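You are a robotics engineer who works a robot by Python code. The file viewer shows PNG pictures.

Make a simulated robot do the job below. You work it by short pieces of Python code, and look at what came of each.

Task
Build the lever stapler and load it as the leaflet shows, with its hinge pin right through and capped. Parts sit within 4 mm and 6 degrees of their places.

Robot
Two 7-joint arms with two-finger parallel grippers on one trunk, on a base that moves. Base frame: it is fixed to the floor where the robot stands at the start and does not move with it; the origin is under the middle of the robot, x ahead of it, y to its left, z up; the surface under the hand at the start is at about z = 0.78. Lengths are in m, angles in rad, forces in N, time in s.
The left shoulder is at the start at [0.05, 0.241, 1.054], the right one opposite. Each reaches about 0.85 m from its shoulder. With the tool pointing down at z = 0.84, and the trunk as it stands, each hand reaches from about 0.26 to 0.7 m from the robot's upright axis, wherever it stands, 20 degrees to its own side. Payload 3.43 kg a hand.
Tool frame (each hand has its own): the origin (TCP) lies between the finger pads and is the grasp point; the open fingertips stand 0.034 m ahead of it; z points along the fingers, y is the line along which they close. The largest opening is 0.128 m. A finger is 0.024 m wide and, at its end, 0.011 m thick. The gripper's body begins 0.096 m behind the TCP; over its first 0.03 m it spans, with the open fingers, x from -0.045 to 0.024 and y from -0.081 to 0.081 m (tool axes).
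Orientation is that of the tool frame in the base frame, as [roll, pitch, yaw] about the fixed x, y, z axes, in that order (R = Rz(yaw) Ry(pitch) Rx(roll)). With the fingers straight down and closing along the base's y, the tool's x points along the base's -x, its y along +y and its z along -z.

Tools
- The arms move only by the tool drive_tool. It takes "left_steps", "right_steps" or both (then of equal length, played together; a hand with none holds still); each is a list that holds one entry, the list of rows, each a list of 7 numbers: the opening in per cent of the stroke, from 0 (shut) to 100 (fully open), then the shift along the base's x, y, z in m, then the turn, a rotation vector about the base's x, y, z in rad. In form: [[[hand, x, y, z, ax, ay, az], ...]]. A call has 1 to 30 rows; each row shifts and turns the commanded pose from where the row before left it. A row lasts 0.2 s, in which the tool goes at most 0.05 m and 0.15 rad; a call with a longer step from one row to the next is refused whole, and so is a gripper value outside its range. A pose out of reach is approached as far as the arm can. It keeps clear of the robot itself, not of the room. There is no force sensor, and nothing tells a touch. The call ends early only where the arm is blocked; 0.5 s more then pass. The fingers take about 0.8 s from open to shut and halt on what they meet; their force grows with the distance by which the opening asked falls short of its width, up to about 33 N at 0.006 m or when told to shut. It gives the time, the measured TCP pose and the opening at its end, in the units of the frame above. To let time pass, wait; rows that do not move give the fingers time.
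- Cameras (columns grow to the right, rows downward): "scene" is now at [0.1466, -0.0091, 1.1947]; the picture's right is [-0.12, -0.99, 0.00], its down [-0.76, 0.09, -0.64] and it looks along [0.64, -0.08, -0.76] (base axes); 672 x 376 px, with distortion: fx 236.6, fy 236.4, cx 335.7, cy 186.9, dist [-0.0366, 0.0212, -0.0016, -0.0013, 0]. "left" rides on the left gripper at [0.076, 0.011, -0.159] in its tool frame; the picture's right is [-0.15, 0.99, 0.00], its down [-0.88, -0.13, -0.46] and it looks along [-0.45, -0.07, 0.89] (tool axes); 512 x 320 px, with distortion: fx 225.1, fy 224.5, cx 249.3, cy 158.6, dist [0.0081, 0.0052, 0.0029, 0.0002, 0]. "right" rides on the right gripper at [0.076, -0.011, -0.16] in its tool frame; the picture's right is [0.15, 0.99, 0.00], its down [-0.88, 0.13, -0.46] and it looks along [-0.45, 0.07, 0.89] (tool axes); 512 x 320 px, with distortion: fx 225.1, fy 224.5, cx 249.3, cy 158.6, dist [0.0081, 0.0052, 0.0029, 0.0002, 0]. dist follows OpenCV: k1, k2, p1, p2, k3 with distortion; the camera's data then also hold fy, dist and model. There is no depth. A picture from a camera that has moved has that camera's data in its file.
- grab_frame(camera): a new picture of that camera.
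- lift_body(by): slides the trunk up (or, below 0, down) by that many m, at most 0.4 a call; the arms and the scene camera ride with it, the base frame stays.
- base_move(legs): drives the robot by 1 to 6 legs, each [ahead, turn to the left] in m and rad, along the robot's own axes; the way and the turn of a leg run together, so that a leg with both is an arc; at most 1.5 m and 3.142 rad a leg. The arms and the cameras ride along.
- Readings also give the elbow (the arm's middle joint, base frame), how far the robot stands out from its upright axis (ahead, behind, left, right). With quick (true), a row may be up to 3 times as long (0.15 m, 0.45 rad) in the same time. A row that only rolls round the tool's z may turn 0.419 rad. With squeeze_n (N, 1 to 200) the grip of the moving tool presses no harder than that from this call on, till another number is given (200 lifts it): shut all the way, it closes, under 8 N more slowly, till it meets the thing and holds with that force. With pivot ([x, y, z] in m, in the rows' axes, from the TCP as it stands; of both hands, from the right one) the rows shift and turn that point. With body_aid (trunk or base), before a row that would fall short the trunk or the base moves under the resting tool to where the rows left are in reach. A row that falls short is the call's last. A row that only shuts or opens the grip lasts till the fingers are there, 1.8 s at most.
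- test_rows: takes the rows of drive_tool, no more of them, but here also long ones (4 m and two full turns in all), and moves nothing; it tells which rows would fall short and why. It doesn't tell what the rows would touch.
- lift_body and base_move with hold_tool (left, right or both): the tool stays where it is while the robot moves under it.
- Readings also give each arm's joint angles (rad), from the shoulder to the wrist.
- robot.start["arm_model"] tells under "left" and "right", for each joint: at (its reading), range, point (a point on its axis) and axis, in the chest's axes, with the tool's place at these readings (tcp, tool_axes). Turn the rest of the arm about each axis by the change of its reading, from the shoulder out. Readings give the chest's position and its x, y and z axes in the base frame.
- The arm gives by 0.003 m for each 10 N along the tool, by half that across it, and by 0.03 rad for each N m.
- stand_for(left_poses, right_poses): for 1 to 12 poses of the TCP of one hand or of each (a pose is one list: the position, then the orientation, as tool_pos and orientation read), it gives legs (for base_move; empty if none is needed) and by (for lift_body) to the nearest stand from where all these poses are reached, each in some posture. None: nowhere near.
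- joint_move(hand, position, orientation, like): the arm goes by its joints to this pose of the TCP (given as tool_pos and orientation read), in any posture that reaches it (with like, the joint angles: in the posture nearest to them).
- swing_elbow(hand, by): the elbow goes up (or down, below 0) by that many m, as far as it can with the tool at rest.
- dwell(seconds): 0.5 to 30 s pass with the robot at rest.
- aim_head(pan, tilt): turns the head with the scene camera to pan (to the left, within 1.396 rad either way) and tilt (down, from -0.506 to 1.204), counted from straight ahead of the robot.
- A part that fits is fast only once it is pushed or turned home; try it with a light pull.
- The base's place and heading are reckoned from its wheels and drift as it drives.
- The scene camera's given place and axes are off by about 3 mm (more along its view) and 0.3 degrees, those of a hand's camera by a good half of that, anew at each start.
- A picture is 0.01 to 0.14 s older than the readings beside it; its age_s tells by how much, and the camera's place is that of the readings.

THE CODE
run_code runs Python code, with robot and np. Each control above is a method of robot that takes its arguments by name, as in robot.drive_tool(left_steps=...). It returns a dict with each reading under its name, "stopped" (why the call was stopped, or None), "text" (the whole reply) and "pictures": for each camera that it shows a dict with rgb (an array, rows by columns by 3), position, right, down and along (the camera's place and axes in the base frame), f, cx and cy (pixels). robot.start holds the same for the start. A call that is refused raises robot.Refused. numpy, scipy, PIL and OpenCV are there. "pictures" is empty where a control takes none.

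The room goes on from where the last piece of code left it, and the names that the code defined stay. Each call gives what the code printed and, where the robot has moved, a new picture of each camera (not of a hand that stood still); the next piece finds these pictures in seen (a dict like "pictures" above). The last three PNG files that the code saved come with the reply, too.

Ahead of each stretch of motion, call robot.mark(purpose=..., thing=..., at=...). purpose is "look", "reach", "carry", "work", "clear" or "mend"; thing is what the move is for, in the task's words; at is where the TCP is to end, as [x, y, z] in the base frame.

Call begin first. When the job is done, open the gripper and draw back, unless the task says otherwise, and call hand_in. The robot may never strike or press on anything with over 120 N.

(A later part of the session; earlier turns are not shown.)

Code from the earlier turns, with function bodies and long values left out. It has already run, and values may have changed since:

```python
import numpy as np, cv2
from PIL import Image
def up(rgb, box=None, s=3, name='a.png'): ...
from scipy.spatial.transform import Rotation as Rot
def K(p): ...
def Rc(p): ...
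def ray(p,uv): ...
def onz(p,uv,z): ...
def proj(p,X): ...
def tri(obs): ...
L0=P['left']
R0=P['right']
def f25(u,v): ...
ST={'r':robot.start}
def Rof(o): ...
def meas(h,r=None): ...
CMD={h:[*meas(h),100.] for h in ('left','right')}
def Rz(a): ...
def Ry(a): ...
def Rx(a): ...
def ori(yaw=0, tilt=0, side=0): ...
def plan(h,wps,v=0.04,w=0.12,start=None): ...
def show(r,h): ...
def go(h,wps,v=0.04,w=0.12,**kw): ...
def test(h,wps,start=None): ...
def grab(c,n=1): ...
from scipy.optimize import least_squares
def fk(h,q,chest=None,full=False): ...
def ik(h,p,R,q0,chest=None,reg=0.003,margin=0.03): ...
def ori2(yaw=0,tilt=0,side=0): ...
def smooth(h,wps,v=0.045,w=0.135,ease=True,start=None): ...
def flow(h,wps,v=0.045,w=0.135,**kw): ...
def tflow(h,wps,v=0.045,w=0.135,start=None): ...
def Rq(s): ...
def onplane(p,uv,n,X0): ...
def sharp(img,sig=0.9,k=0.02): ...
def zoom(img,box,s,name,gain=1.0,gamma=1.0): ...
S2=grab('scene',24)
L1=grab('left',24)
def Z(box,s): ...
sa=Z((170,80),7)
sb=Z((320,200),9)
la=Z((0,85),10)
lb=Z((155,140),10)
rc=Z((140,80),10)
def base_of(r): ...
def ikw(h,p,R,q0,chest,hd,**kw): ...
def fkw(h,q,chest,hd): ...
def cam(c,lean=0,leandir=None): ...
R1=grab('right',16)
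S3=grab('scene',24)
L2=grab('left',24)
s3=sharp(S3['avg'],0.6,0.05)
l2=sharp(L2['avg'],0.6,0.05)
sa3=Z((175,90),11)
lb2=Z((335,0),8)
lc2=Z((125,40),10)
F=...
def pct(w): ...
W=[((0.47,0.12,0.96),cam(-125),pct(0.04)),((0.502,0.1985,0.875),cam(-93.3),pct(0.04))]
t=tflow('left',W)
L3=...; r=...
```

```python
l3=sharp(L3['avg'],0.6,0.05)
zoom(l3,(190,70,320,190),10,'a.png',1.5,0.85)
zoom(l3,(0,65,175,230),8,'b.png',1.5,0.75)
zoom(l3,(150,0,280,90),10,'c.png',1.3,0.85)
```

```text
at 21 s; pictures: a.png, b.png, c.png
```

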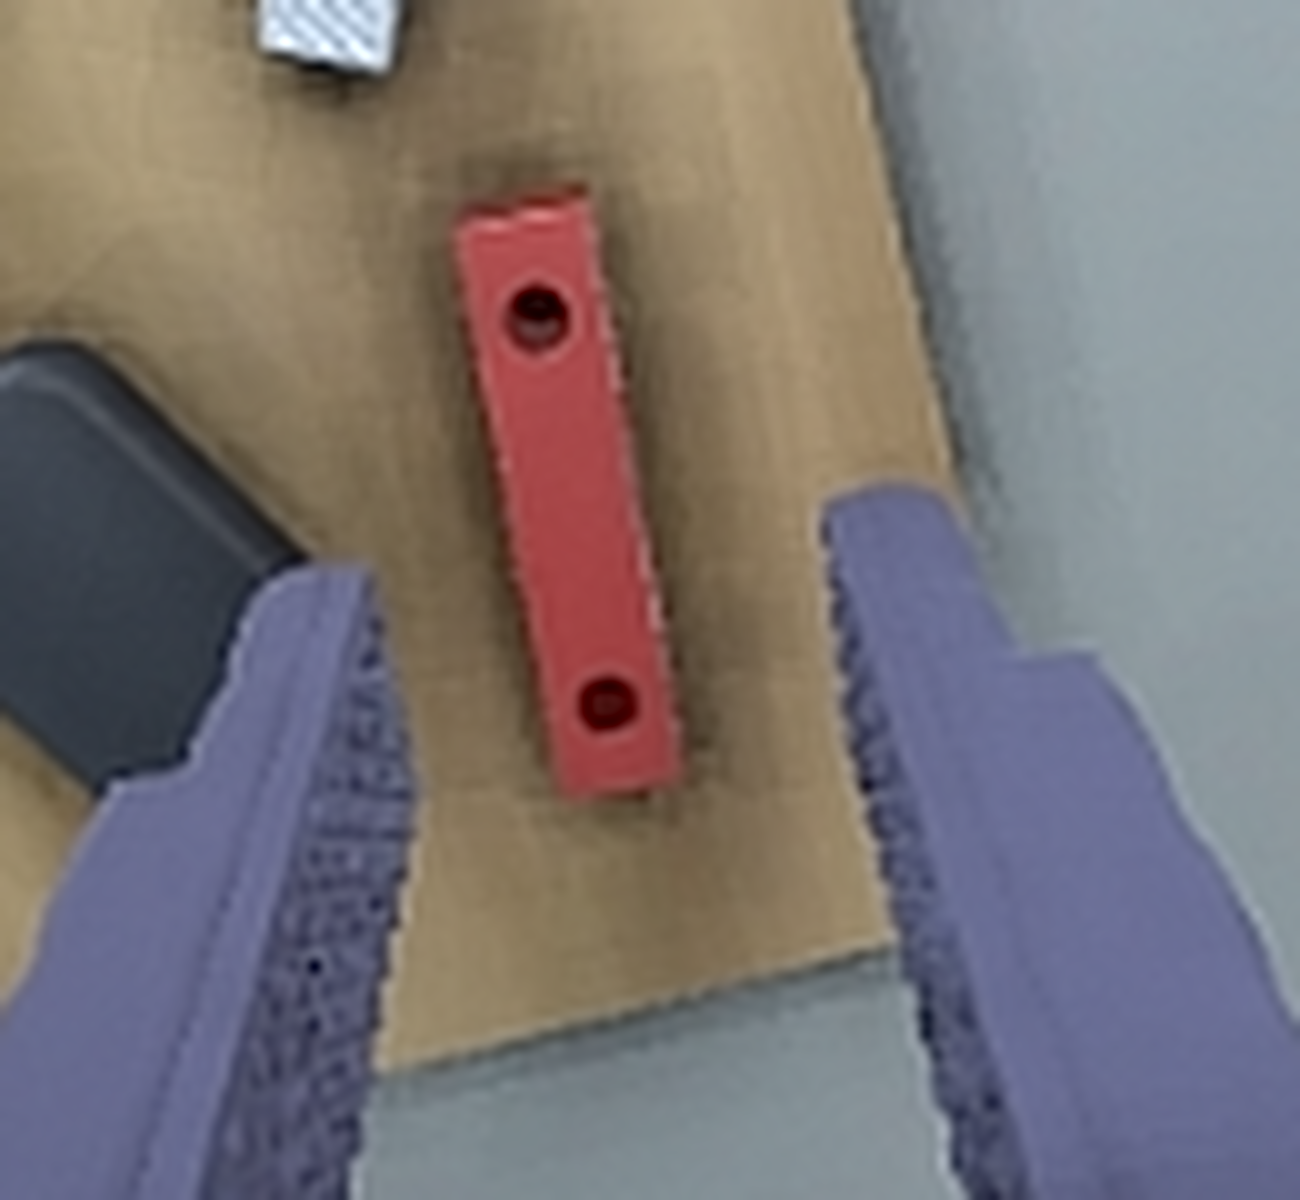

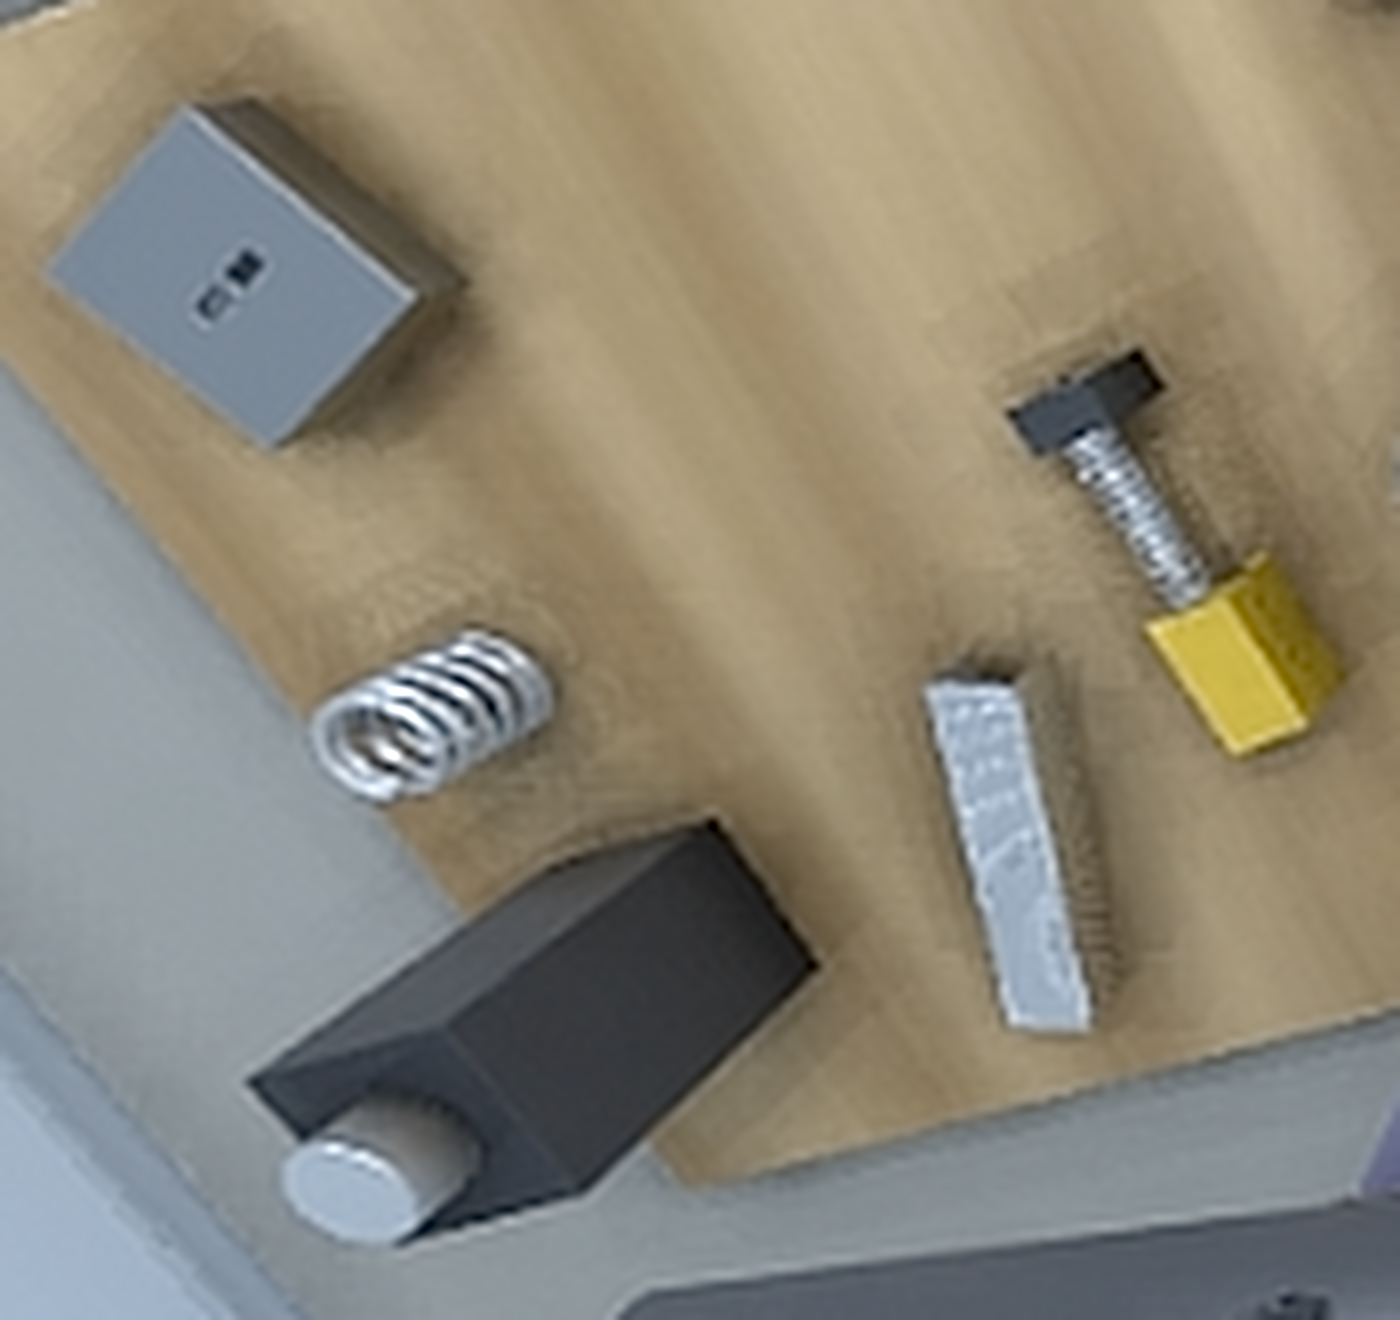

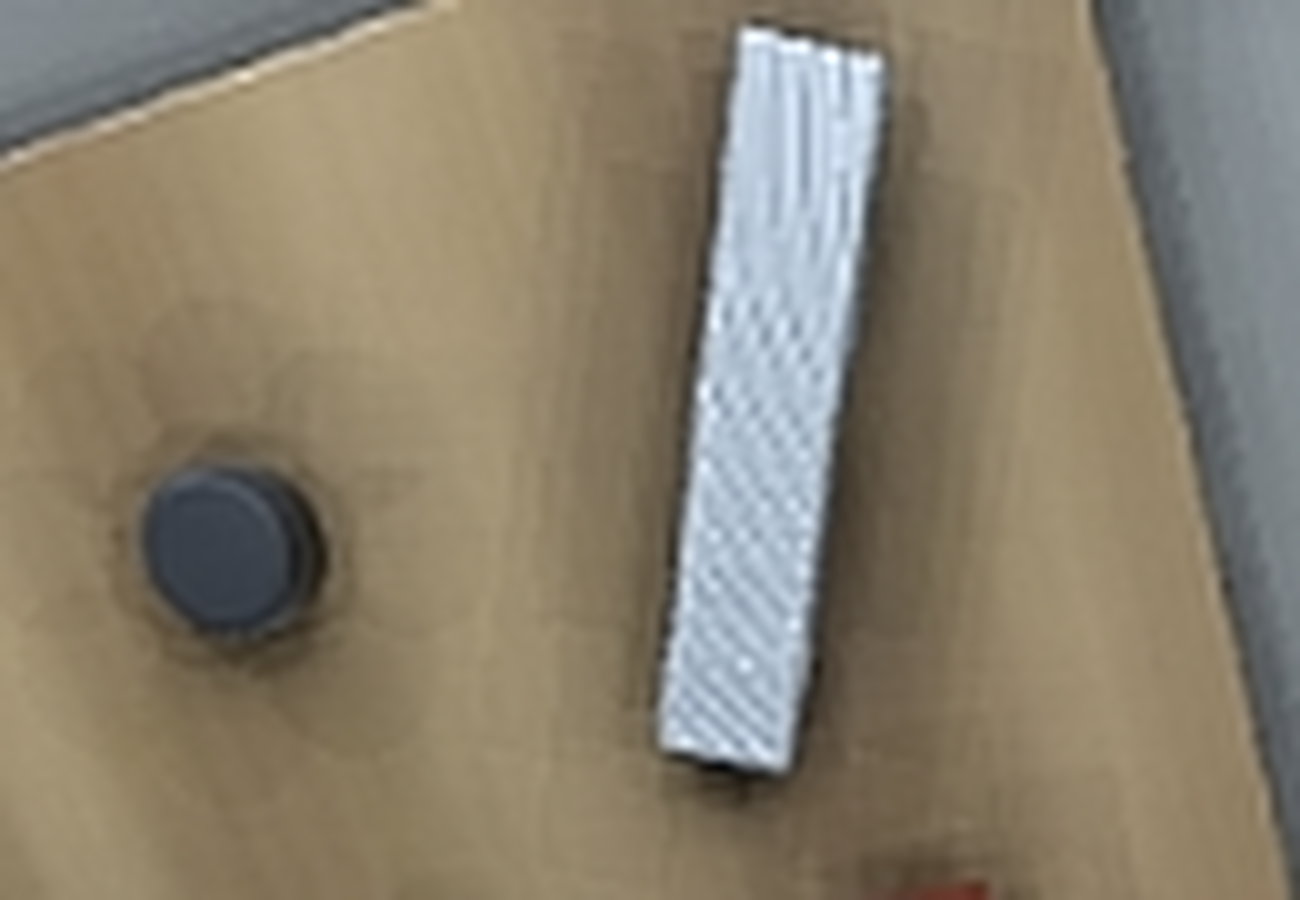

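```python
PIC={}; OBS=[]
def addpic(name,p,camname,stand): p['name']=name;p['cam']=camname;p['stand']=stand;PIC[name]=p
for n,p,c,s in [('S2',S2,'scene',0),('L1',L1,'left',0),('R0',R0,'right',0),('R1',R1,'right',0),('S3',S3,'scene',1),('L2',L2,'left',1),('L3',L3,'left',1)]: addpic(n,p,c,s)
def ob(pic,zf,sig=0.3,**pts):
    global OBS
    for k,uv in pts.items():
        OBS=[o for o in OBS if not(o[0]==pic and o[1]==k)]; OBS.append((pic,k,np.array(zf(*uv)),sig))
ob('S2',sb,pegN=(1146,425),pegF=(1067,238),post=(968,330),blk_bn=(208,422),blk_bf=(181,217),blk_fn=(432,402),blk_ff=(391,200),holeN=(318,452),sig=0.4)
ob('L1',la,pegN=(322,355),pegF=(463,575),post=(535,445),blk_bn=(1218,260),blk_bf=(1325,505),blk_fn=(983,300),holeN=(1138,255),sig=0.4)
ob('R0',rc,pegN=(450,235),pegF=(447,451),post=(608,375),blk_bn=(1452,437),blk_bf=(1410,655),blk_ff=(1195,630),holeN=(1335,394),sig=0.5)
r1z=Z((0,0),5)
ob('R1',r1z,pegN=(652,268),pegF=(700,88),post=(522,115),sig=0.7)
ob('S2',sa,red1=(453,770),red2=(315,777),b_nl=(153,940),b_nr=(787,852),cap=(660,634))
ob('L1',lb,red1=(1124,348),red2=(1336,331),b_nl=(1527,68),b_nr=(625,250),cap=(895,594))
ob('S3',sa3,red1=(546,936),red2=(323,940),b_nr=(1060,1087),b_nl=(65,1185),cap=(886,733),an1=(918,343),an2=(1022,307),an3=(978,243),an4=(873,272),hb=(592,362),sig=0.4)
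ob('L2',lb2,red1=(590,378),red2=(820,210),b_nr=(35,608),cap=(446,786),an1=(778,1158),an2=(693,1255),an3=(800,1310),an4=(890,1212),hb=(1132,965),hb2=(1268,877),y1=(1005,632),y2=(908,722),y3=(943,757),y4=(1043,672),s1a=(480,515),s1b=(175,625),s1c=(185,685),s1d=(484,578),spr=(1112,1133),s2a=(1000,822),s2b=(1005,870),s2c=(1328,728),s2d=(1322,688))
sb3=Z((315,205),10)
ob('S3',sb3,pegN=(1181,378),pegF=(1107,162),post=(978,262),blk_bn=(87,323),blk_bf=(80,95),blk_fn=(335,308),blk_ff=(317,83),holeN=(209,363),sig=0.4)
ob('L2',lc2,blk_bn=(1035,177),blk_bf=(1237,405),blk_fn=(850,383),pegN=(338,915),post=(535,897),sig=0.35)
a3=Z((190,70),10);b3=Z((0,65),8);c3=Z((150,0),10)
ob('L3',a3,red1=(537,318),red2=(607,702),sig=0.2)
ob('L3',b3,an1=(416,294),an2=(190,107),an3=(47,273),an4=(273,449),hb=(715,818),hb2=(820,965),y1=(1308,725),y2=(1222,588),y3=(1148,627),y4=(1235,757),spr=(380,745),s2a=(1018,682),s2b=(925,685),s2c=(1010,1028),s2d=(1090,1032))
ob('L3',c3,cap=(218,548),s1a=(790,772),s1d=(660,750),s1b=(885,55),s1c=(740,28))
CAL={c:np.zeros(6) for c in ('left','right','scene')}; STD={0:np.zeros(3),1:np.zeros(3)}; REF=1; PTS={}
def corrected(p,cal=None,std=None,dp=None):
    cal=CAL[p['cam']] if cal is None else cal; std=STD.get(p['stand'],np.zeros(3)) if std is None else std
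    R=Rc(p); o=np.array(p['position'])+R@cal[:3]; R=R@Rot.from_rotvec(cal[3:]).as_matrix()
    if dp is not None: o=o+dp[:3]; R=Rot.from_rotvec(dp[3:]).as_matrix()@R
    Rs=Rz(np.degrees(std[2])); c0=np.array([0.35,0,0]); o=Rs@(o-c0)+c0+np.array([std[0],std[1],0]); R=Rs@R
    q=dict(p); q.update(position=o,right=R[:,0],down=R[:,1],along=R[:,2]); return q
TOOLOBS=[]
def BA(verbose=True,sp=0.0004,sr=0.0012):
    global PTS
    cnt={}
    for o in OBS: cnt[o[1]]=cnt.get(o[1],0)+1
    names=[k for k in cnt if cnt[k]>1]; use=[o for o in OBS if cnt[o[1]]>1]
    pics=sorted({o[0] for o in use}); cams=list(CAL); stands=[s for s in STD if s!=REF]
    X0=[tri([(corrected(PIC[o[0]]),o[2]) for o in use if o[1]==n])[0] for n in names]
    x0=np.r_[np.concatenate([CAL[c] for c in cams]),np.concatenate([STD[s] for s in stands]),np.zeros(6*len(pics)),np.ravel(X0)]
    i1=18;i2=i1+3*len(stands);i3=i2+6*len(pics)
    grp={pn:([names.index(o[1]) for o in use if o[0]==pn],np.array([o[2] for o in use if o[0]==pn]),np.array([o[3] for o in use if o[0]==pn])) for pn in pics}
    def f(x,raw=False):
        cal={c:x[6*i:6*i+6] for i,c in enumerate(cams)}; std={s:x[i1+3*i:i1+3*i+3] for i,s in enumerate(stands)}; std[REF]=np.zeros(3)
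        X=x[i3:].reshape(-1,3); res=[]; rw={}
        for i,pn in enumerate(pics):
            p=PIC[pn]; dp=x[i2+6*i:i2+6*i+6]; q=corrected(p,cal[p['cam']],std[p['stand']],dp); idx,uv,sg=grp[pn]
            e=proj(q,X[idx])-uv; rw[pn]=(idx,e); res.append((e/sg[:,None]).ravel()); res.append(dp/np.r_[[sp]*3,[sr]*3])
        for c in cams: res.append(cal[c]/(np.r_[0.003,0.003,0.005,[0.005]*3] if c=='scene' else np.r_[0.0018,0.0018,0.003,[0.003]*3]))
        for s in stands: res.append(std[s]/np.array([0.005,0.005,0.01]))
        for fn in TOOLOBS: res.append(np.ravel(fn(cal)))
        return rw if raw else np.concatenate(res)
    s=least_squares(f,x0,loss='soft_l1',f_scale=2.0,x_scale=0.001); x=s.x
    for i,c in enumerate(cams): CAL[c]=x[6*i:6*i+6]
    for i,st in enumerate(stands): STD[st]=x[i1+3*i:i1+3*i+3]
    for i,pn in enumerate(pics): PIC[pn]['dp']=x[i2+6*i:i2+6*i+6]
    cov=np.linalg.inv(s.jac.T@s.jac); sd=np.sqrt(np.diag(cov))
    PTS={n:x[i3+3*i:i3+3*i+3] for i,n in enumerate(names)}
    if verbose:
        for i,c in enumerate(cams): print(c,np.round(CAL[c][:3]*1000,2),np.round(np.degrees(CAL[c][3:]),2),'sd',np.round(sd[6*i:6*i+3]*1000,2),np.round(np.degrees(sd[6*i+3:6*i+6]),2))
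        print('stands',STD)
        rw=f(x,True)
        for pn in pics:
            idx,e=rw[pn]; k=np.argmax(np.linalg.norm(e,axis=1)); print(pn,'rms',round(float(np.sqrt((e**2).mean())),2),'worst',names[idx[k]],np.round(e[k],2),'dp',np.round(PIC[pn]['dp'][:3]*1000,2),np.round(np.degrees(PIC[pn]['dp'][3:]),2))
        for i,n in enumerate(names):
            if verbose is True or n in verbose: print(n,np.round(PTS[n]*1000,1),np.round(sd[i3+3*i:i3+3*i+3]*1000,1))
BA()
def intool(p,tool=None):
    t,R=tool or p['tool']; q=dict(p); Rr=R.T@Rc(p); q.update(position=R.T@(np.array(p['position'])-t),right=Rr[:,0],down=Rr[:,1],along=Rr[:,2]); return q
for pc in (L3,corrected(L3)):
    q=intool(pc); print('cam in tool',q['position'],[onz(q,a3(*uv),0.034) for uv in [(374,570),(822,515),(418,800)]])
```

```text
left [-1.07  0.21 -1.8 ] [-0.4  -0.02 -0.  ] sd [0.63 1.11 1.82] [0.14 0.08 0.1 ]
right [-0.62 -0.88  1.03] [ 0.07 -0.02 -0.03] sd [1.18 1.2  2.04] [0.15 0.15 0.14]
scene [ 4.79 -1.42  1.53] [-0.08 -0.02 -0.07] sd [1.4  1.59 1.69] [0.16 0.15 0.13]
stands {0: array([-0.0005, -0.0003,  0.0003]), 1: array([0., 0., 0.])}
L1 rms 0.17 worst post [-0.04  0.51] dp [ 0.04 -0.12 -0.03] [-0.02 -0.01  0.  ]
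L2 rms 0.26 worst s2c [0.02 0.78] dp [-0.    0.15  0.12] [-0.   -0.02 -0.01]
L3 rms 0.12 worst s2c [0.37 0.12] dp [ 0.05  0.03 -0.06] [ 0.02 -0.    0.01]
R0 rms 0.19 worst blk_bf [-0.39 -0.26] dp [-0.06 -0.   -0.05] [-0.    0.02 -0.  ]
R1 rms 0.21 worst pegN [-0.26  0.28] dp [-0.05  0.02  0.01] [0.   0.01 0.  ]
S2 rms 0.18 worst post [-0.37  0.2 ] dp [0.07 0.1  0.04] [ 0.03 -0.01  0.02]
S3 rms 0.26 worst an1 [-0.83  0.14] dp [-0.04 -0.18 -0.03] [-0.04  0.01 -0.01]
pegN [ 325.1 -231.4  805.4] [0.8 0.8 2.3]
pegF [ 369.2 -231.6  804.7] [0.9 0.8 2.3]
post [ 346.3 -198.9  811.3] [0.8 0.7 2.2]
blk_bn [323.7 -41.5 847.4] [0.6 0.7 2.1]
blk_bf [366.4 -41.  847.3] [0.7 0.7 2.2]
blk_fn [324.8 -81.7 846.4] [0.7 0.7 2.2]
blk_ff [367.7 -81.4 846. ] [2.1 0.8 3.9]
holeN [322.8 -61.5 834.1] [0.8 0.8 2.3]
red1 [505.5 175.1 800. ] [0.7 0.6 2.1]
red2 [507.1 219.1 799.9] [0.7 0.7 2.1]
b_nl [461.9 263.9 781.2] [1.4 1.2 2.8]
b_nr [474.5  73.4 785.5] [1.1 0.7 2.4]
cap [563.5 117.7 797.6] [0.9 0.6 2.2]
an1 [701.9 135.2 796.6] [2.2 0.8 2.9]
an2 [713.5 109.  797.9] [2.2 0.8 2.8]
an3 [747.8 123.7 794.6] [2.5 0.9 2.9]
an4 [735.1 150.6 794.6] [2.5 1.  3. ]
hb [716.8 220.2 784.3] [3.5 1.8 4. ]
hb2 [713.4 248.7 785.7] [6.8 4.1 7.5]
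y1 [613.  219.5 795.3] [2.2 1.7 3.9]
y2 [612.  193.4 804.3] [1.8 1.2 3.3]
y3 [626.3 197.7 801.3] [2.1 1.4 3.5]
y4 [624.1 220.9 798.4] [2.4 1.8 4. ]
s1a [514.8 148.2 799.4] [0.7 0.7 2.5]
s1b [492.2  92.  797.8] [0.6 0.6 2.3]
s1c [504.3  87.5 797.7] [0.7 0.6 2.3]
s1d [527.  143.7 798.7] [0.8 0.7 2.5]
spr [735.  190.7 807.4] [3.7 1.5 3.8]
s2a [648.9 202.2 800.1] [2.6 1.5 3.9]
s2b [666.  201.9 794.5] [2.9 1.6 4. ]
s2c [682.7 263.5 792.4] [7.6 5.6 9.2]
s2d [676.3 270.5 785.2] [7.4 5.9 9.5]
cam in tool [ 0.0764  0.0099 -0.159 ] [array([ 0.0131, -0.0191,  0.034 ]), array([0.0125, 0.0213, 0.034 ]), array([-0.0099, -0.0192,  0.034 ])]
cam in tool [ 0.0772  0.0089 -0.1607] [array([ 0.0119, -0.0206,  0.034 ]), array([0.0112, 0.0201, 0.034 ]), array([-0.0115, -0.0208,  0.034 ])]
at 21 s; pictures: none, as the robot has not moved
```

```python
l1=sharp(L1['avg'],0.6,0.05)
a=zoom(l1,(160,120,200,170),16,'a.png',1.8,0.8); b=zoom(l1,(310,100,350,150),16,'a.png',1.8,0.8)
Image.fromarray(np.hstack([a,b])).save('a.png')
```

```text
at 21 s; pictures: a.png
```

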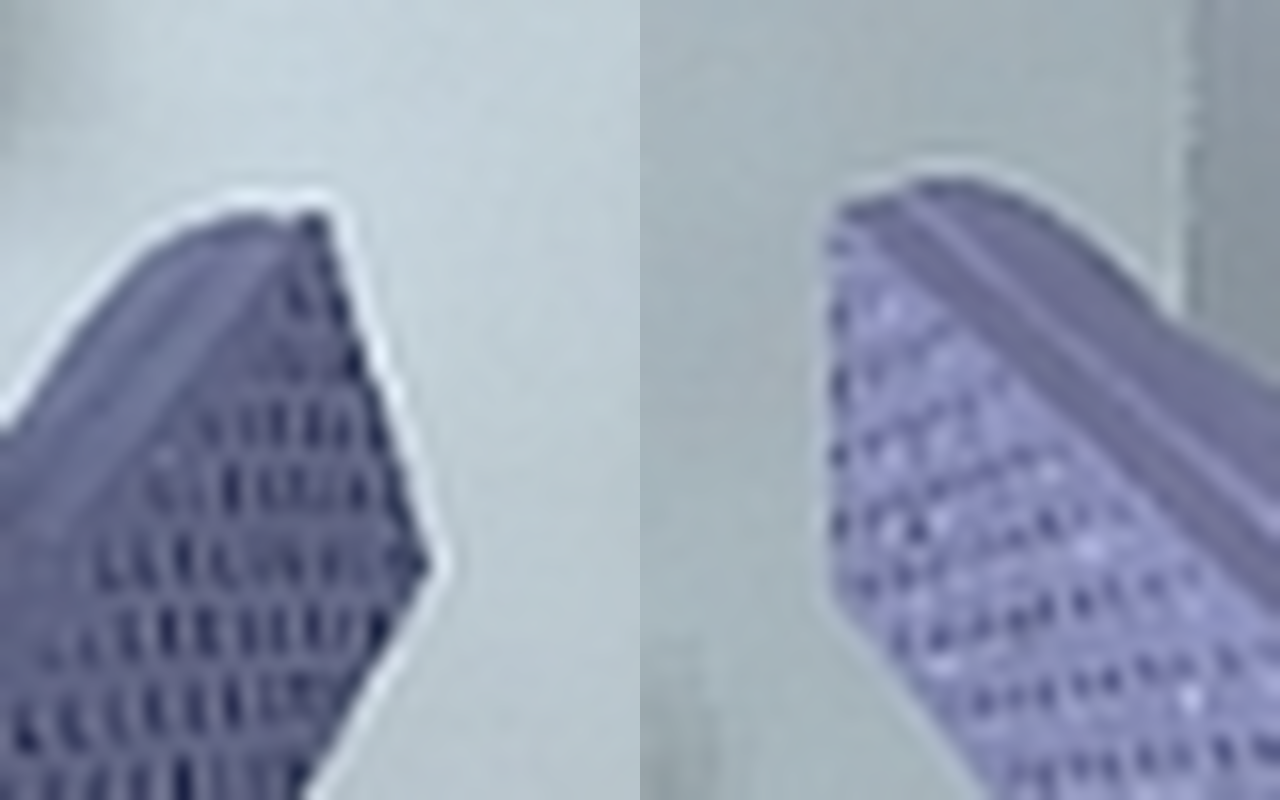

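```python
zl=Z((160,120),16);zr=Z((310,100),16)
FT=[zl(326,205),zl(436,570),zr(828-640,210),zr(828-640,595)]
L1['tool']=meas('left',robot.start); 
for pc in (L1,corrected(L1,std=np.zeros(3))):
    q=intool(pc); print('cam in tool',q['position'],[onz(q,uv,0.034) for uv in FT])
# mean nominal camera pose in the tool frame
CT={}
def nomcam(ps):
    qs=[intool(p) for p in ps]; q=dict(qs[0]); q['position']=np.mean([a['position'] for a in qs],0)
    R=Rot.from_matrix([Rc(a) for a in qs]).mean().as_matrix(); q.update(right=R[:,0],down=R[:,1],along=R[:,2]); q['stand']=-1; return q
L0['tool']=meas('left',robot.start); L0['cam']='left'
print([ (intool(p)['position'],np.degrees(Rot.from_matrix(Rc(intool(p))).as_rotvec())) for p in (L0,L1,L3)])
CT['left']=nomcam([L1,L3])
def fingercon(cal):
    q=corrected(CT['left'],cal['left']); P_=np.array([onz(q,uv,0.034) for uv in FT])
    return np.r_[P_[:,0].mean()/0.0005,P_[:,1].mean()/0.0004,((P_[2:,1].mean()-P_[:2,1].mean())-0.1281)/0.0008,(P_[2:,0].mean()-P_[:2,0].mean())/0.0005]
TOOLOBS[:]=[fingercon]
BA(verbose=['red1','red2','b_nr','pegN','pegF','cap'])
```

```text
cam in tool [ 0.0765  0.0112 -0.1595] [array([ 0.0141, -0.0615,  0.034 ]), array([-0.0094, -0.0616,  0.034 ]), array([0.0137, 0.0659, 0.034 ]), array([-0.0092,  0.0659,  0.034 ])]
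cam in tool [ 0.0773  0.0103 -0.1612] [array([ 0.0129, -0.0636,  0.034 ]), array([-0.011 , -0.0638,  0.034 ]), array([0.0125, 0.0653, 0.034 ]), array([-0.0107,  0.0653,  0.034 ])]
[(array([ 0.0764,  0.0112, -0.1595]), array([-20.2103, -23.2437,  96.3882])), (array([ 0.0765,  0.0112, -0.1595]), array([-20.2105, -23.2439,  96.3937])), (array([ 0.0764,  0.0099, -0.159 ]), array([-20.2778, -23.1809,  96.2091]))]
left [-1.25  0.82 -1.57] [-0.34 -0.01  0.01] sd [0.45 0.7  1.01] [0.13 0.08 0.08]
right [-0.62 -0.95  1.28] [ 0.07 -0.03 -0.01] sd [1.17 1.16 1.8 ] [0.15 0.15 0.14]
scene [ 5.02 -1.49  1.7 ] [-0.08 -0.04 -0.05] sd [1.38 1.43 1.17] [0.16 0.15 0.12]
stands {0: array([-0.0005, -0.0002,  0.0005]), 1: array([0., 0., 0.])}
L1 rms 0.17 worst post [-0.06  0.5 ] dp [-0.   -0.07  0.03] [-0.01 -0.   -0.  ]
L2 rms 0.26 worst s2c [0.02 0.78] dp [-0.02  0.27  0.08] [ 0.02 -0.01  0.  ]
L3 rms 0.12 worst s2c [0.37 0.11] dp [ 0.06 -0.1  -0.08] [ 0.01 -0.    0.  ]
R0 rms 0.19 worst blk_bf [-0.41 -0.25] dp [-0.04 -0.02 -0.05] [-0.    0.01 -0.  ]
R1 rms 0.2 worst pegN [-0.24  0.26] dp [-0.02  0.01  0.  ] [0. 0. 0.]
S2 rms 0.18 worst post [-0.37  0.2 ] dp [0.07 0.08 0.05] [ 0.03 -0.01  0.01]
S3 rms 0.26 worst an1 [-0.82  0.14] dp [-0.04 -0.16 -0.03] [-0.03  0.01 -0.01]
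pegN [ 325.2 -231.4  805.2] [0.7 0.8 1.6]
pegF [ 369.3 -231.5  804.5] [0.9 0.8 1.7]
red1 [505.8 175.3 799.8] [0.6 0.6 1.5]
red2 [507.3 219.3 799.8] [0.6 0.7 1.5]
b_nr [474.6  73.6 785.3] [1.  0.6 2. ]
cap [563.7 117.9 797.3] [0.8 0.6 1.6]
at 21 s; pictures: none, as the robot has not moved
```

```python
print(r['pictures'].keys())
for nm,p in [('ret',r['pictures'].get('left')),('seen',seen.get('left')),('L3',L3),('new',grab('left'))]:
    if p is None: continue
    q=intool(p,meas('left',r)); print(nm,p['position'],q['position'],np.degrees(Rot.from_matrix(Rc(q)).as_rotvec()),p['age_s'])
g=robot.grab_frame(camera='left'); print(g['text'],g['taken'])
hd=r['robot x, y, heading'][2]; print(r['robot x, y, heading'],r['chest axes'])
print(fkw('left',r['left_joint angles'],np.array(r['chest position']),hd)[0], r['left_tool_pos'])
```

```text
dict_keys([])
seen [0.4881 0.1231 1.0342] [ 0.0764  0.0099 -0.159 ] [-20.2778 -23.1809  96.2091] 0.045
L3 [0.4881 0.1231 1.0342] [ 0.0764  0.0099 -0.159 ] [-20.2778 -23.1809  96.2091] 0.045
new [0.4881 0.1231 1.0342] [ 0.0764  0.0099 -0.159 ] [-20.2778 -23.1809  96.2091] 0.045
taken 
[0.0184, -0.0048, -0.592] [[0.8286, -0.5598, -0.0001], [0.5598, 0.8286, 0.0], [0.0001, -0.0001, 1.0]]
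[0.5018 0.1985 0.8752] [0.5022, 0.1983, 0.875]
at 21 s; pictures: none, as the robot has not moved
```

```python
r2=robot.dwell(seconds=0.5); show(r2,'left'); print(r2['left_orientation'], r['left_orientation'])
p=grab('left'); q=intool(p,meas('left',r2)); print(p['position'],q['position'],np.degrees(Rot.from_matrix(Rc(q)).as_rotvec()))
print(fkw('left',r2['left_joint angles'],np.array(r2['chest position']),hd)[0])
```

```text
left t 21.1 pos [0.5021 0.1983 0.8751] err(mm) [ 0.1 -0.2  0.1] rot err(deg) [ 0.06 -0.04 -0.09] open 0.0397 stopped None
  joints [1.866, 1.745, -1.599, 2.187, -1.457, 1.815, -0.578] elbow [0.3403, 0.4387, 1.0386] chest [0.0182, -0.0061, 1.0471]
[-3.141, 0.001, -1.63] [3.14, -0.003, -1.63]
[0.4875 0.1211 1.0347] [ 0.0778  0.0099 -0.1597] [-20.0847 -23.1922  96.2254]
[0.5014 0.1985 0.8751]
at 21 s; pictures: scene
```

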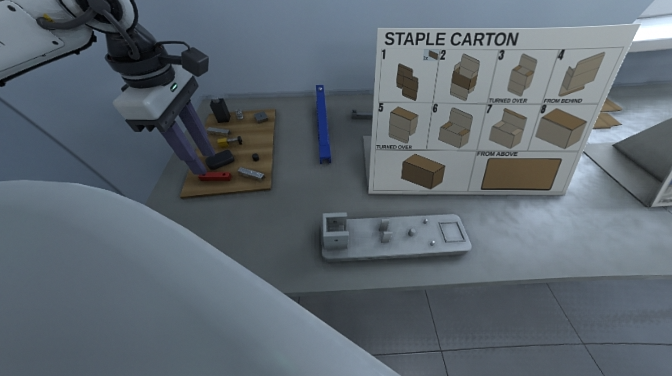

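```python
L3b=grab('left',16)
def gray(a): return cv2.cvtColor(a.astype(np.float32),cv2.COLOR_RGB2GRAY)
def shift(a,b,box):
    A=gray(a[box[1]:box[3],box[0]:box[2]]);B=gray(b[box[1]:box[3],box[0]:box[2]])
    w=np.eye(2,3,dtype=np.float32); cc,w=cv2.findTransformECC(A,B,w,cv2.MOTION_TRANSLATION,(3,100,1e-6),None,3); return w[:,2]
for box in [(0,70,70,130),(150,0,260,85),(225,85,270,120),(100,100,175,200),(60,200,200,270)]: print(box,shift(L3['avg'],L3b['avg'],box))
print(proj(L3,PTS['red1']),proj(L3b,PTS['red1']),proj(L3,PTS['an1']),proj(L3b,PTS['an1']))
print(L3['right'],L3['along'],L3b['right'],L3b['along'])
```

```text
(0, 70, 70, 130) [0.599  0.1865]
(150, 0, 260, 85) [-0.1119  0.1352]
(225, 85, 270, 120) [-0.0552 -0.0117]
(100, 100, 175, 200) [ 0.2942 -0.0151]
(60, 200, 200, 270) [ 0.1041 -0.018 ]
[[241.9555 103.1418]] [[242.7158 104.4361]] [[ 49.3094 102.966 ]] [[ 51.7931 104.1851]]
[-0.9795  0.2014  0.0036] [ 0.0884  0.4458 -0.8907] [-0.9794  0.202  -0.0003] [ 0.0924  0.4472 -0.8896]
at 21 s; pictures: none, as the robot has not moved
```

```python
ST['r']=r2
L3b['tool']=meas('left',r2); L3b['cam']='left'
CT['left']=nomcam([L1,L3,L3b]); CT['left']['position']=np.array([0.0764,0.0107,-0.1594])
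R0['tool']=meas('right',robot.start); CT['right']=nomcam([R0]); print(CT['right']['position'])
CT['right']['position']=np.array([0.076,-0.011,-0.160])
def rebase(p,tool):
    if 'raw' not in p: p['raw']={k:p[k] for k in ('position','right','down','along')}
    h=p['cam']; t,R=tool; Rm=Rc(CT[h]); R2=Rc(p['raw'])@Rm.T
    R=Rot.from_matrix([R,R2]).mean().as_matrix(); p['tool']=(t,R)
    Rw=R@Rm; p.update(position=t+R@CT[h]['position'],right=Rw[:,0],down=Rw[:,1],along=Rw[:,2]); p['pivot']=t; return p
rebase(L1,meas('left',robot.start)); rebase(R0,meas('right',robot.start))
rebase(L2,(np.array([0.3884,-0.0568,1.0415]),Rof([-3.14,0,2.549]))); rebase(L3,meas('left',r)); rebase(L3b,meas('left',r2))
rebase(R1,(np.array([0.3,-0.4016,0.9498]),Rot.from_rotvec(np.radians([-0.29,0.07,0.14])).as_matrix()@cam(15,10)))
def corrected(p,cal=None,std=None,dp=None):
    cal=CAL[p['cam']] if cal is None else cal; std=STD.get(p['stand'],np.zeros(3)) if std is None else std
    R=Rc(p); o=np.array(p['position'])+R@cal[:3]; R=R@Rot.from_rotvec(cal[3:]).as_matrix()
    if dp is not None:
        pv_=p.get('pivot',o); D=Rot.from_rotvec(dp[3:]).as_matrix(); o=pv_+D@(o-pv_)+dp[:3]; R=D@R
    Rs=Rz(np.degrees(std[2])); c0=np.array([0.35,0,0]); o=Rs@(o-c0)+c0+np.array([std[0],std[1],0]); R=Rs@R
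    q=dict(p); q.update(position=o,right=R[:,0],down=R[:,1],along=R[:,2]); return q
def C(p): return corrected(p,dp=p.get('dp'))
def snap(c,name,n=16):
    p=grab(c,n); addpic(name,p,c,STAND[0])
    if c!='scene': rebase(p,meas(c)); p['open']=ST['r'][c+'_opening']
    p['sh']=sharp(p['avg'],0.8 if c=='right' else 0.6,0.05); return p
STAND=[1]
OBS=[o for o in OBS if o[1] not in ('s2c','s2d')]
BA(sp=0.0004,sr=0.002)
```

```text
[ 0.0752 -0.0116 -0.1608]
left [-0.96  0.56 -1.7 ] [-0.35 -0.1   0.01] sd [0.49 0.77 1.03] [0.14 0.09 0.09]
right [-0.94 -0.47  0.35] [ 0.03 -0.07 -0.01] sd [1.19 1.14 1.8 ] [0.15 0.15 0.14]
scene [ 4.97 -1.77  1.12] [-0.07 -0.02 -0.08] sd [1.39 1.46 1.19] [0.17 0.16 0.14]
stands {0: array([-0.0001, -0.0003,  0.0004]), 1: array([0., 0., 0.])}
L1 rms 0.17 worst holeN [ 0.15 -0.48] dp [-0.04  0.    0.12] [ 0.   -0.02 -0.02]
L2 rms 0.23 worst an2 [0.27 0.66] dp [-0.08  0.26 -0.1 ] [-0.04  0.02 -0.03]
L3 rms 0.1 worst cap [0.22 0.08] dp [ 0.08 -0.15 -0.02] [ 0.05 -0.    0.06]
R0 rms 0.18 worst blk_bf [-0.38 -0.23] dp [ 0.   -0.04 -0.02] [-0.02  0.   -0.  ]
R1 rms 0.22 worst pegN [-0.23  0.26] dp [0.01 0.01 0.  ] [ 0. -0. -0.]
S2 rms 0.18 worst post [-0.33  0.2 ] dp [0.02 0.02 0.03] [0.04 0.   0.02]
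S3 rms 0.27 worst an1 [-0.84  0.14] dp [ 0.   -0.1  -0.02] [-0.05  0.01 -0.  ]
pegN [ 325.1 -231.4  806.4] [0.8 0.8 1.7]
pegF [ 369.1 -231.5  805.7] [0.9 0.8 1.8]
post [ 346.3 -198.9  812.3] [0.8 0.7 1.7]
blk_bn [323.8 -41.7 848.2] [0.6 0.6 1.6]
blk_bf [366.4 -41.1 848.1] [0.6 0.6 1.7]
blk_fn [324.9 -81.8 847.2] [0.6 0.7 1.7]
blk_ff [367.6 -81.5 846.9] [2.1 0.8 3.7]
holeN [322.9 -61.7 834.9] [0.8 0.7 1.8]
red1 [505.2 174.7 801.1] [0.5 0.6 1.5]
red2 [506.8 218.5 801. ] [0.6 0.7 1.6]
b_nl [461.2 262.9 782.9] [1.4 1.1 2.5]
b_nr [474.2  73.2 786.7] [1.  0.6 2. ]
cap [563.  117.4 798.7] [0.8 0.6 1.6]
an1 [701.  134.8 798. ] [2.3 0.8 2.6]
an2 [712.6 108.7 799.3] [2.2 0.7 2.4]
an3 [746.7 123.3 796.1] [2.6 0.8 2.5]
an4 [734.  150.1 796.1] [2.6 1.  2.7]
hb [715.7 219.5 785.9] [3.6 1.9 3.9]
hb2 [712.3 247.8 787.3] [7.  4.3 7.6]
y1 [612.2 218.8 796.9] [2.1 1.7 3.6]
y2 [611.3 192.8 805.8] [1.8 1.2 3. ]
y3 [625.5 197.1 802.7] [2.1 1.4 3.2]
y4 [623.3 220.2 799.9] [2.4 1.9 3.8]
s1a [514.4 147.9 800.6] [0.6 0.6 2. ]
s1b [491.9  91.8 798.9] [0.6 0.5 1.7]
s1c [503.9  87.3 798.8] [0.6 0.5 1.7]
s1d [526.6 143.3 799.9] [0.7 0.6 2. ]
spr [733.8 190.1 808.9] [3.8 1.5 3.6]
s2a [648.  201.6 801.6] [2.6 1.6 3.6]
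s2b [665.1 201.3 796. ] [2.9 1.6 3.8]
at 21 s; pictures: none, as the robot has not moved
```

```python
print([onz(C(L2),lb2(*uv),0.79) for uv in [(800,340),(770,375),(840,325)]])
pg=(PTS['red1']+PTS['red2'])/2; pg[2]=0.824
robot.mark(purpose="reach", thing="red paper stop", at=list(map(float,pg)))
r=go('left',[((pg[0],pg[1],0.85),cam(-92.1),pct(0.025),0.013),(pg,None,None,0.013)])
L4=snap('left','L4')
zoom(L4['sh'],(150,40,350,210),7,'a.png',1.4,0.85)
```

```text
[array([0.5316, 0.2131, 0.79  ]), array([0.5339, 0.2063, 0.79  ]), array([0.5343, 0.2199, 0.79  ])]
left t 22.3 pos [0.5072 0.1968 0.8241] err(mm) [1.2 0.2 0.1] rot err(deg) [ 0.    0.09 -0.43] open 0.025 stopped None
  joints [1.765, 1.763, -1.717, 2.196, -1.574, 1.628, -0.585] elbow [0.3368, 0.4437, 1.045] chest [0.0195, -0.006, 1.0547]
at 22 s; pictures: scene, left, a.png
```

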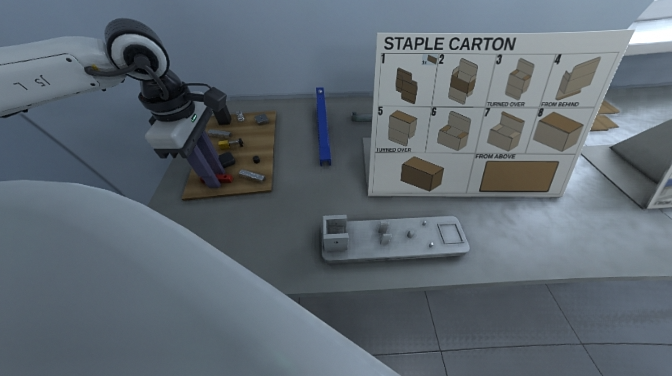

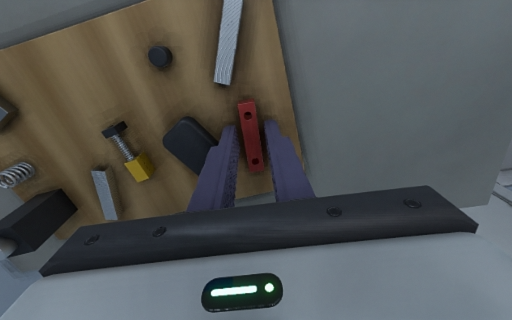

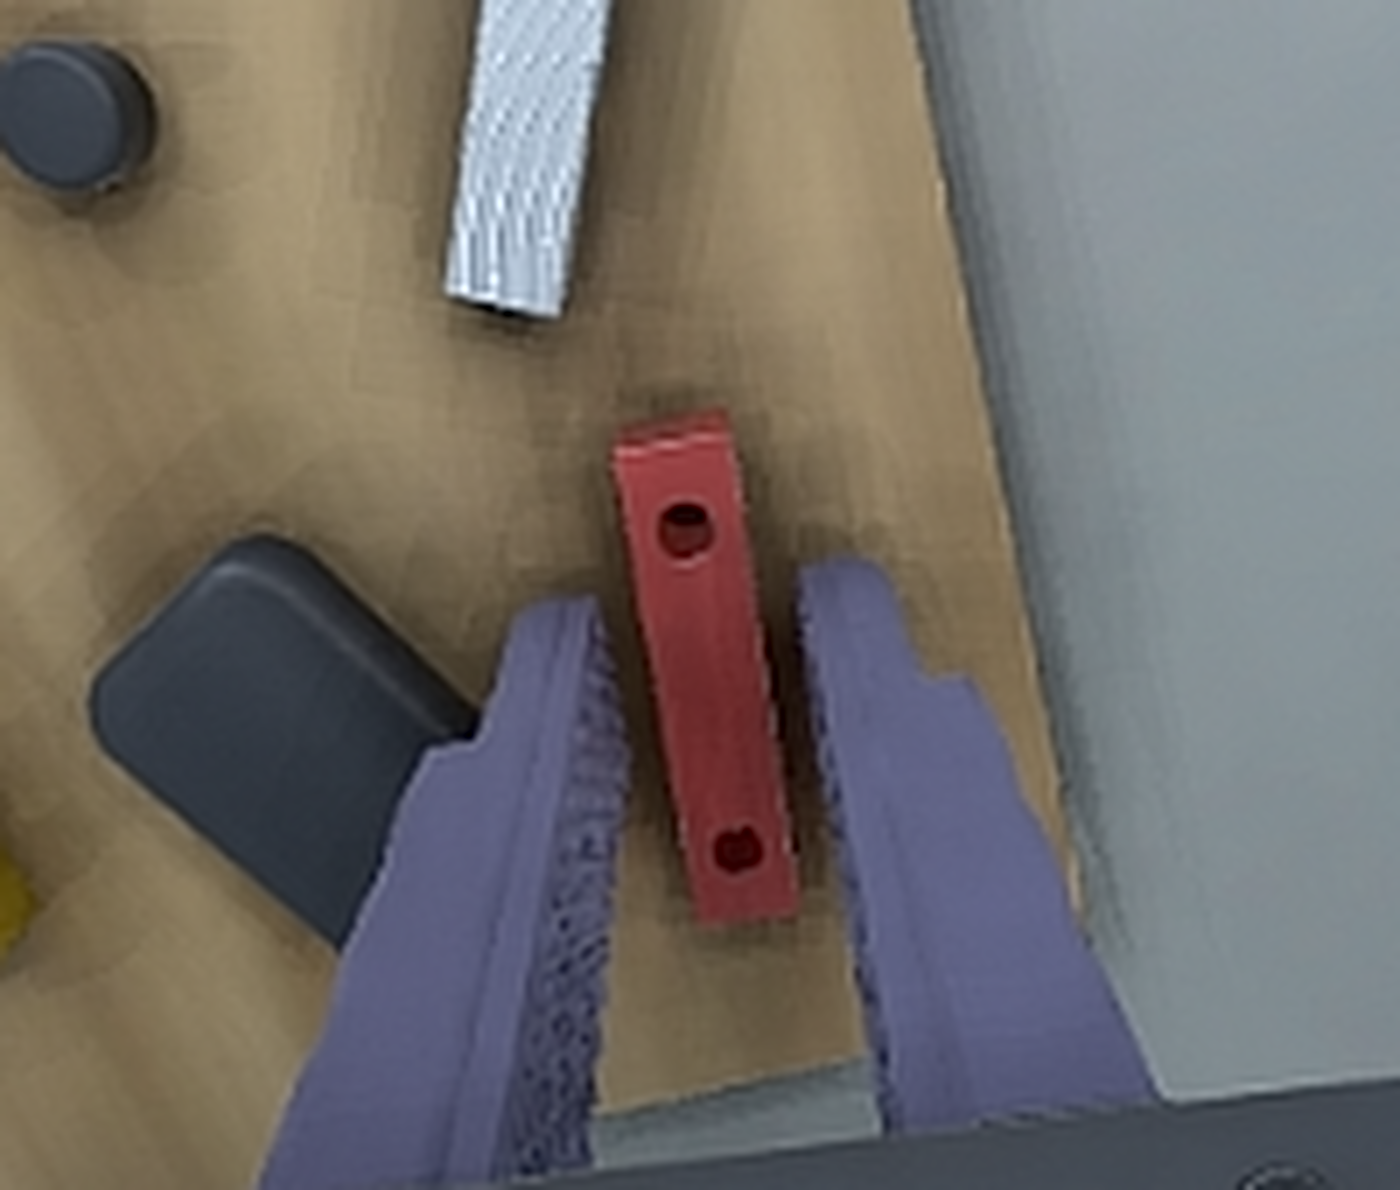

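```python
a4=Z((150,40),7)
ob('L4',a4,red1=(685,531),red2=(738,849),s1a=(560,320),s1d=(445,294),cap=(62,116),sig=0.25)
def grip(h,o,n=1,**kw):
    rows=[[float(o),0,0,0,0,0,0]]*n; r=robot.drive_tool(**{h+'_steps':[rows]},**kw); ST['r']=r; CMD[h][2]=o; show(r,h); return r
r=grip('left',0)
L4g=snap('left','L4g')
W=[((0.50,0.19,0.875),None,0),((0.42,0.03,0.92),cam(-50),0),((0.35,-0.11,0.905),cam(-10),0),((0.342,-0.17,0.885),cam(0.6),0)]
t=tflow('left',W)
if 'every row' in t['text'] and 0.008<r['left_opening']<0.02:
    robot.mark(purpose="carry", thing="red paper stop", at=[0.347,-0.2315,0.832])
    r=flow('left',W)
    L5=snap('left','L5')
    zoom(L4g['sh'],(200,80,300,190),8,'b.png',1.4,0.85)
    zoom(L5['sh'],(60,20,420,200),4.5,'a.png',1.1,1.0)
```

```text
left t 23.0 pos [0.5075 0.1968 0.8239] err(mm) [ 1.5  0.2 -0.1] rot err(deg) [-0.   -0.03 -0.03] open 0.0128 stopped None
  joints [1.763, 1.765, -1.717, 2.196, -1.574, 1.627, -0.581] elbow [0.3368, 0.4437, 1.045] chest [0.0196, -0.006, 1.0547]
15 rows
every row is in reach
left t 26.6 pos [ 0.3408 -0.1704  0.8833] err(mm) [-1.2 -0.4 -1.7] rot err(deg) [-0.09 -0.12 -0.14] open 0.0128 stopped None
  joints [1.892, 0.394, -1.684, 1.962, -1.293, 1.471, 2.14] elbow [0.4843, 0.0943, 1.1458] chest [0.0196, -0.0058, 1.0543]
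at 27 s; pictures: scene, left, b.png, a.png
```

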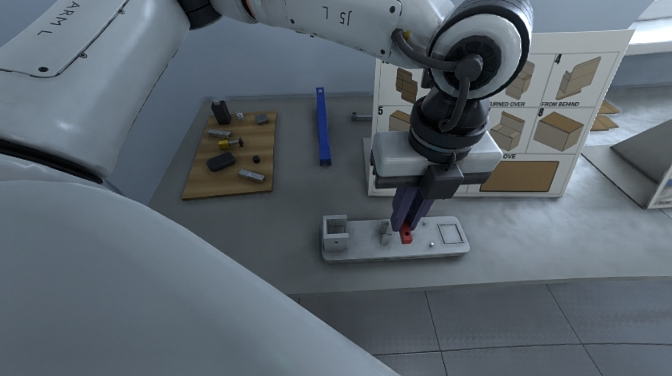

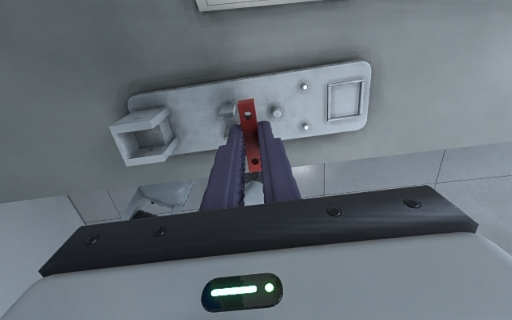

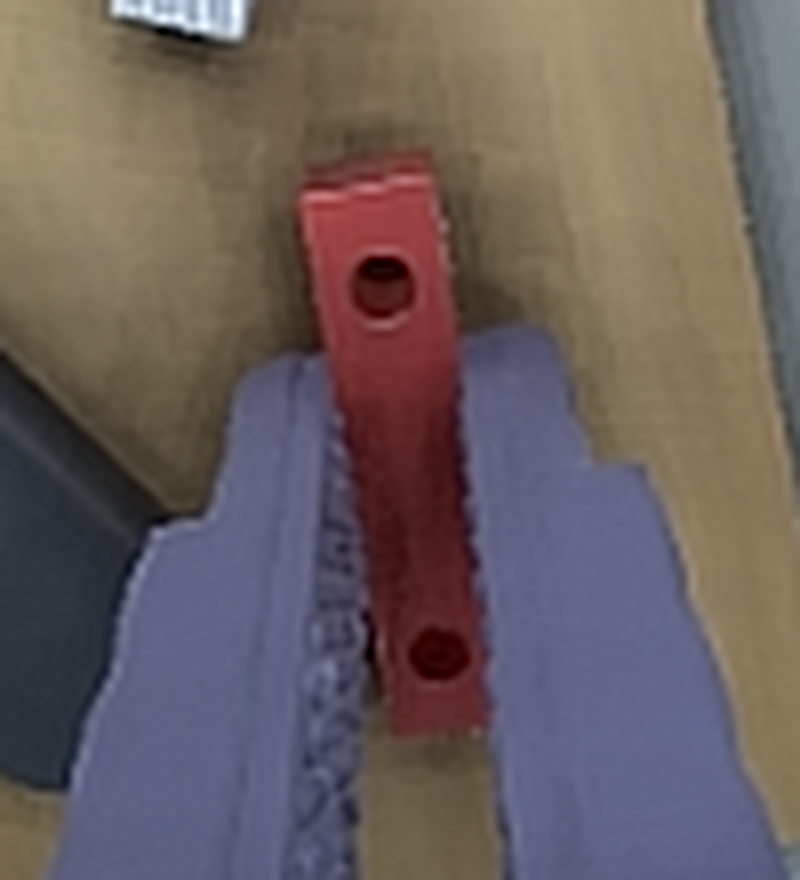

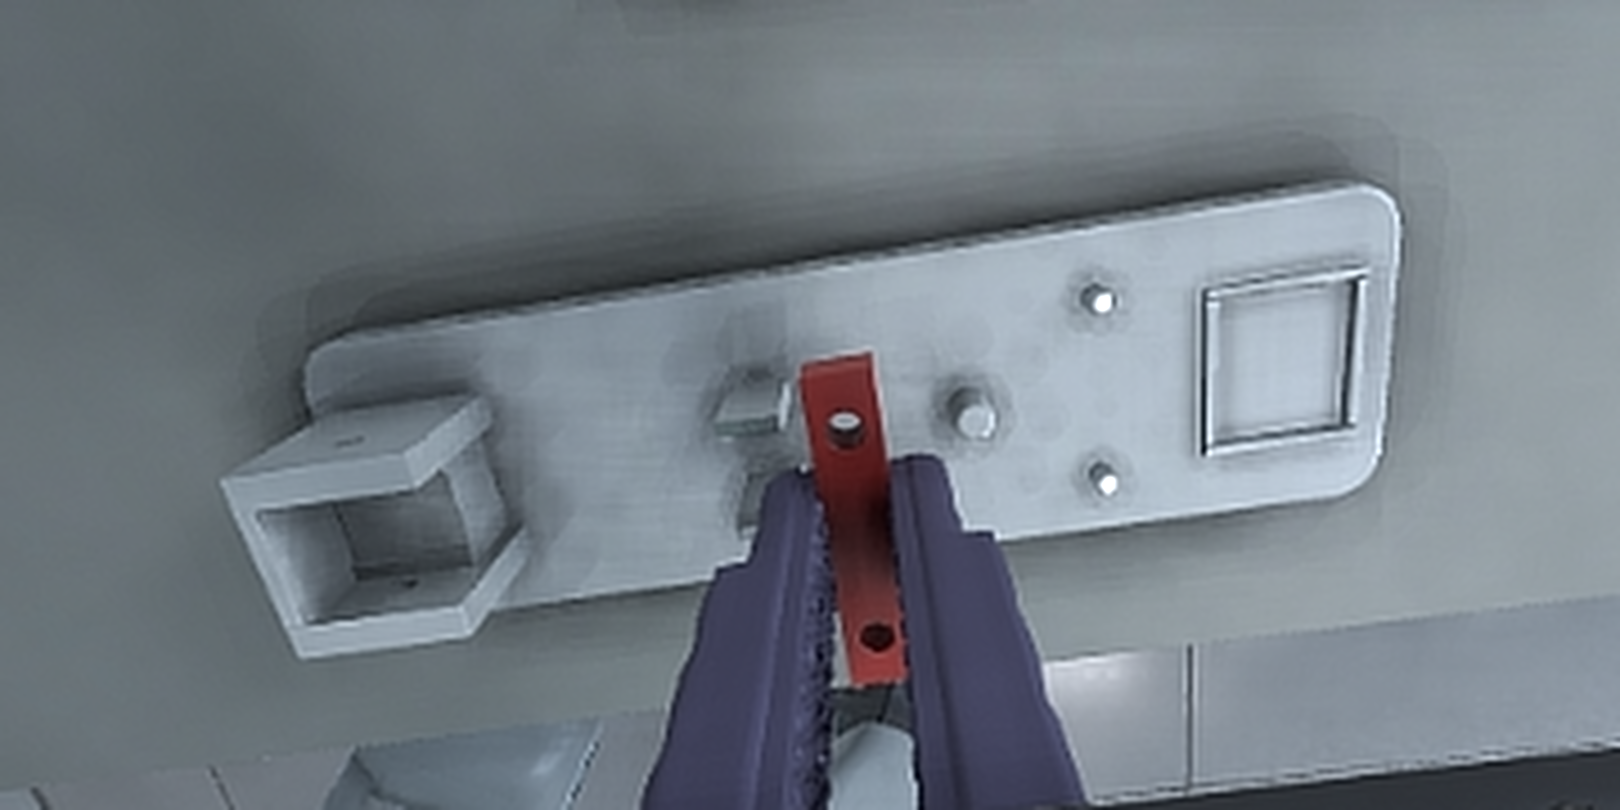

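```python
zoom(L5['sh'],(230,55,380,180),10,'a.png',1.0,1.2)
zoom(L5['sh'],(105,90,245,175),11,'b.png',1.3,1.0)
zoom(sharp(R1['avg'],0.8,0.03),(90,0,210,95),12,'c.png',1.1,1.0)
```

```text
at 27 s; pictures: a.png, b.png, c.png
```

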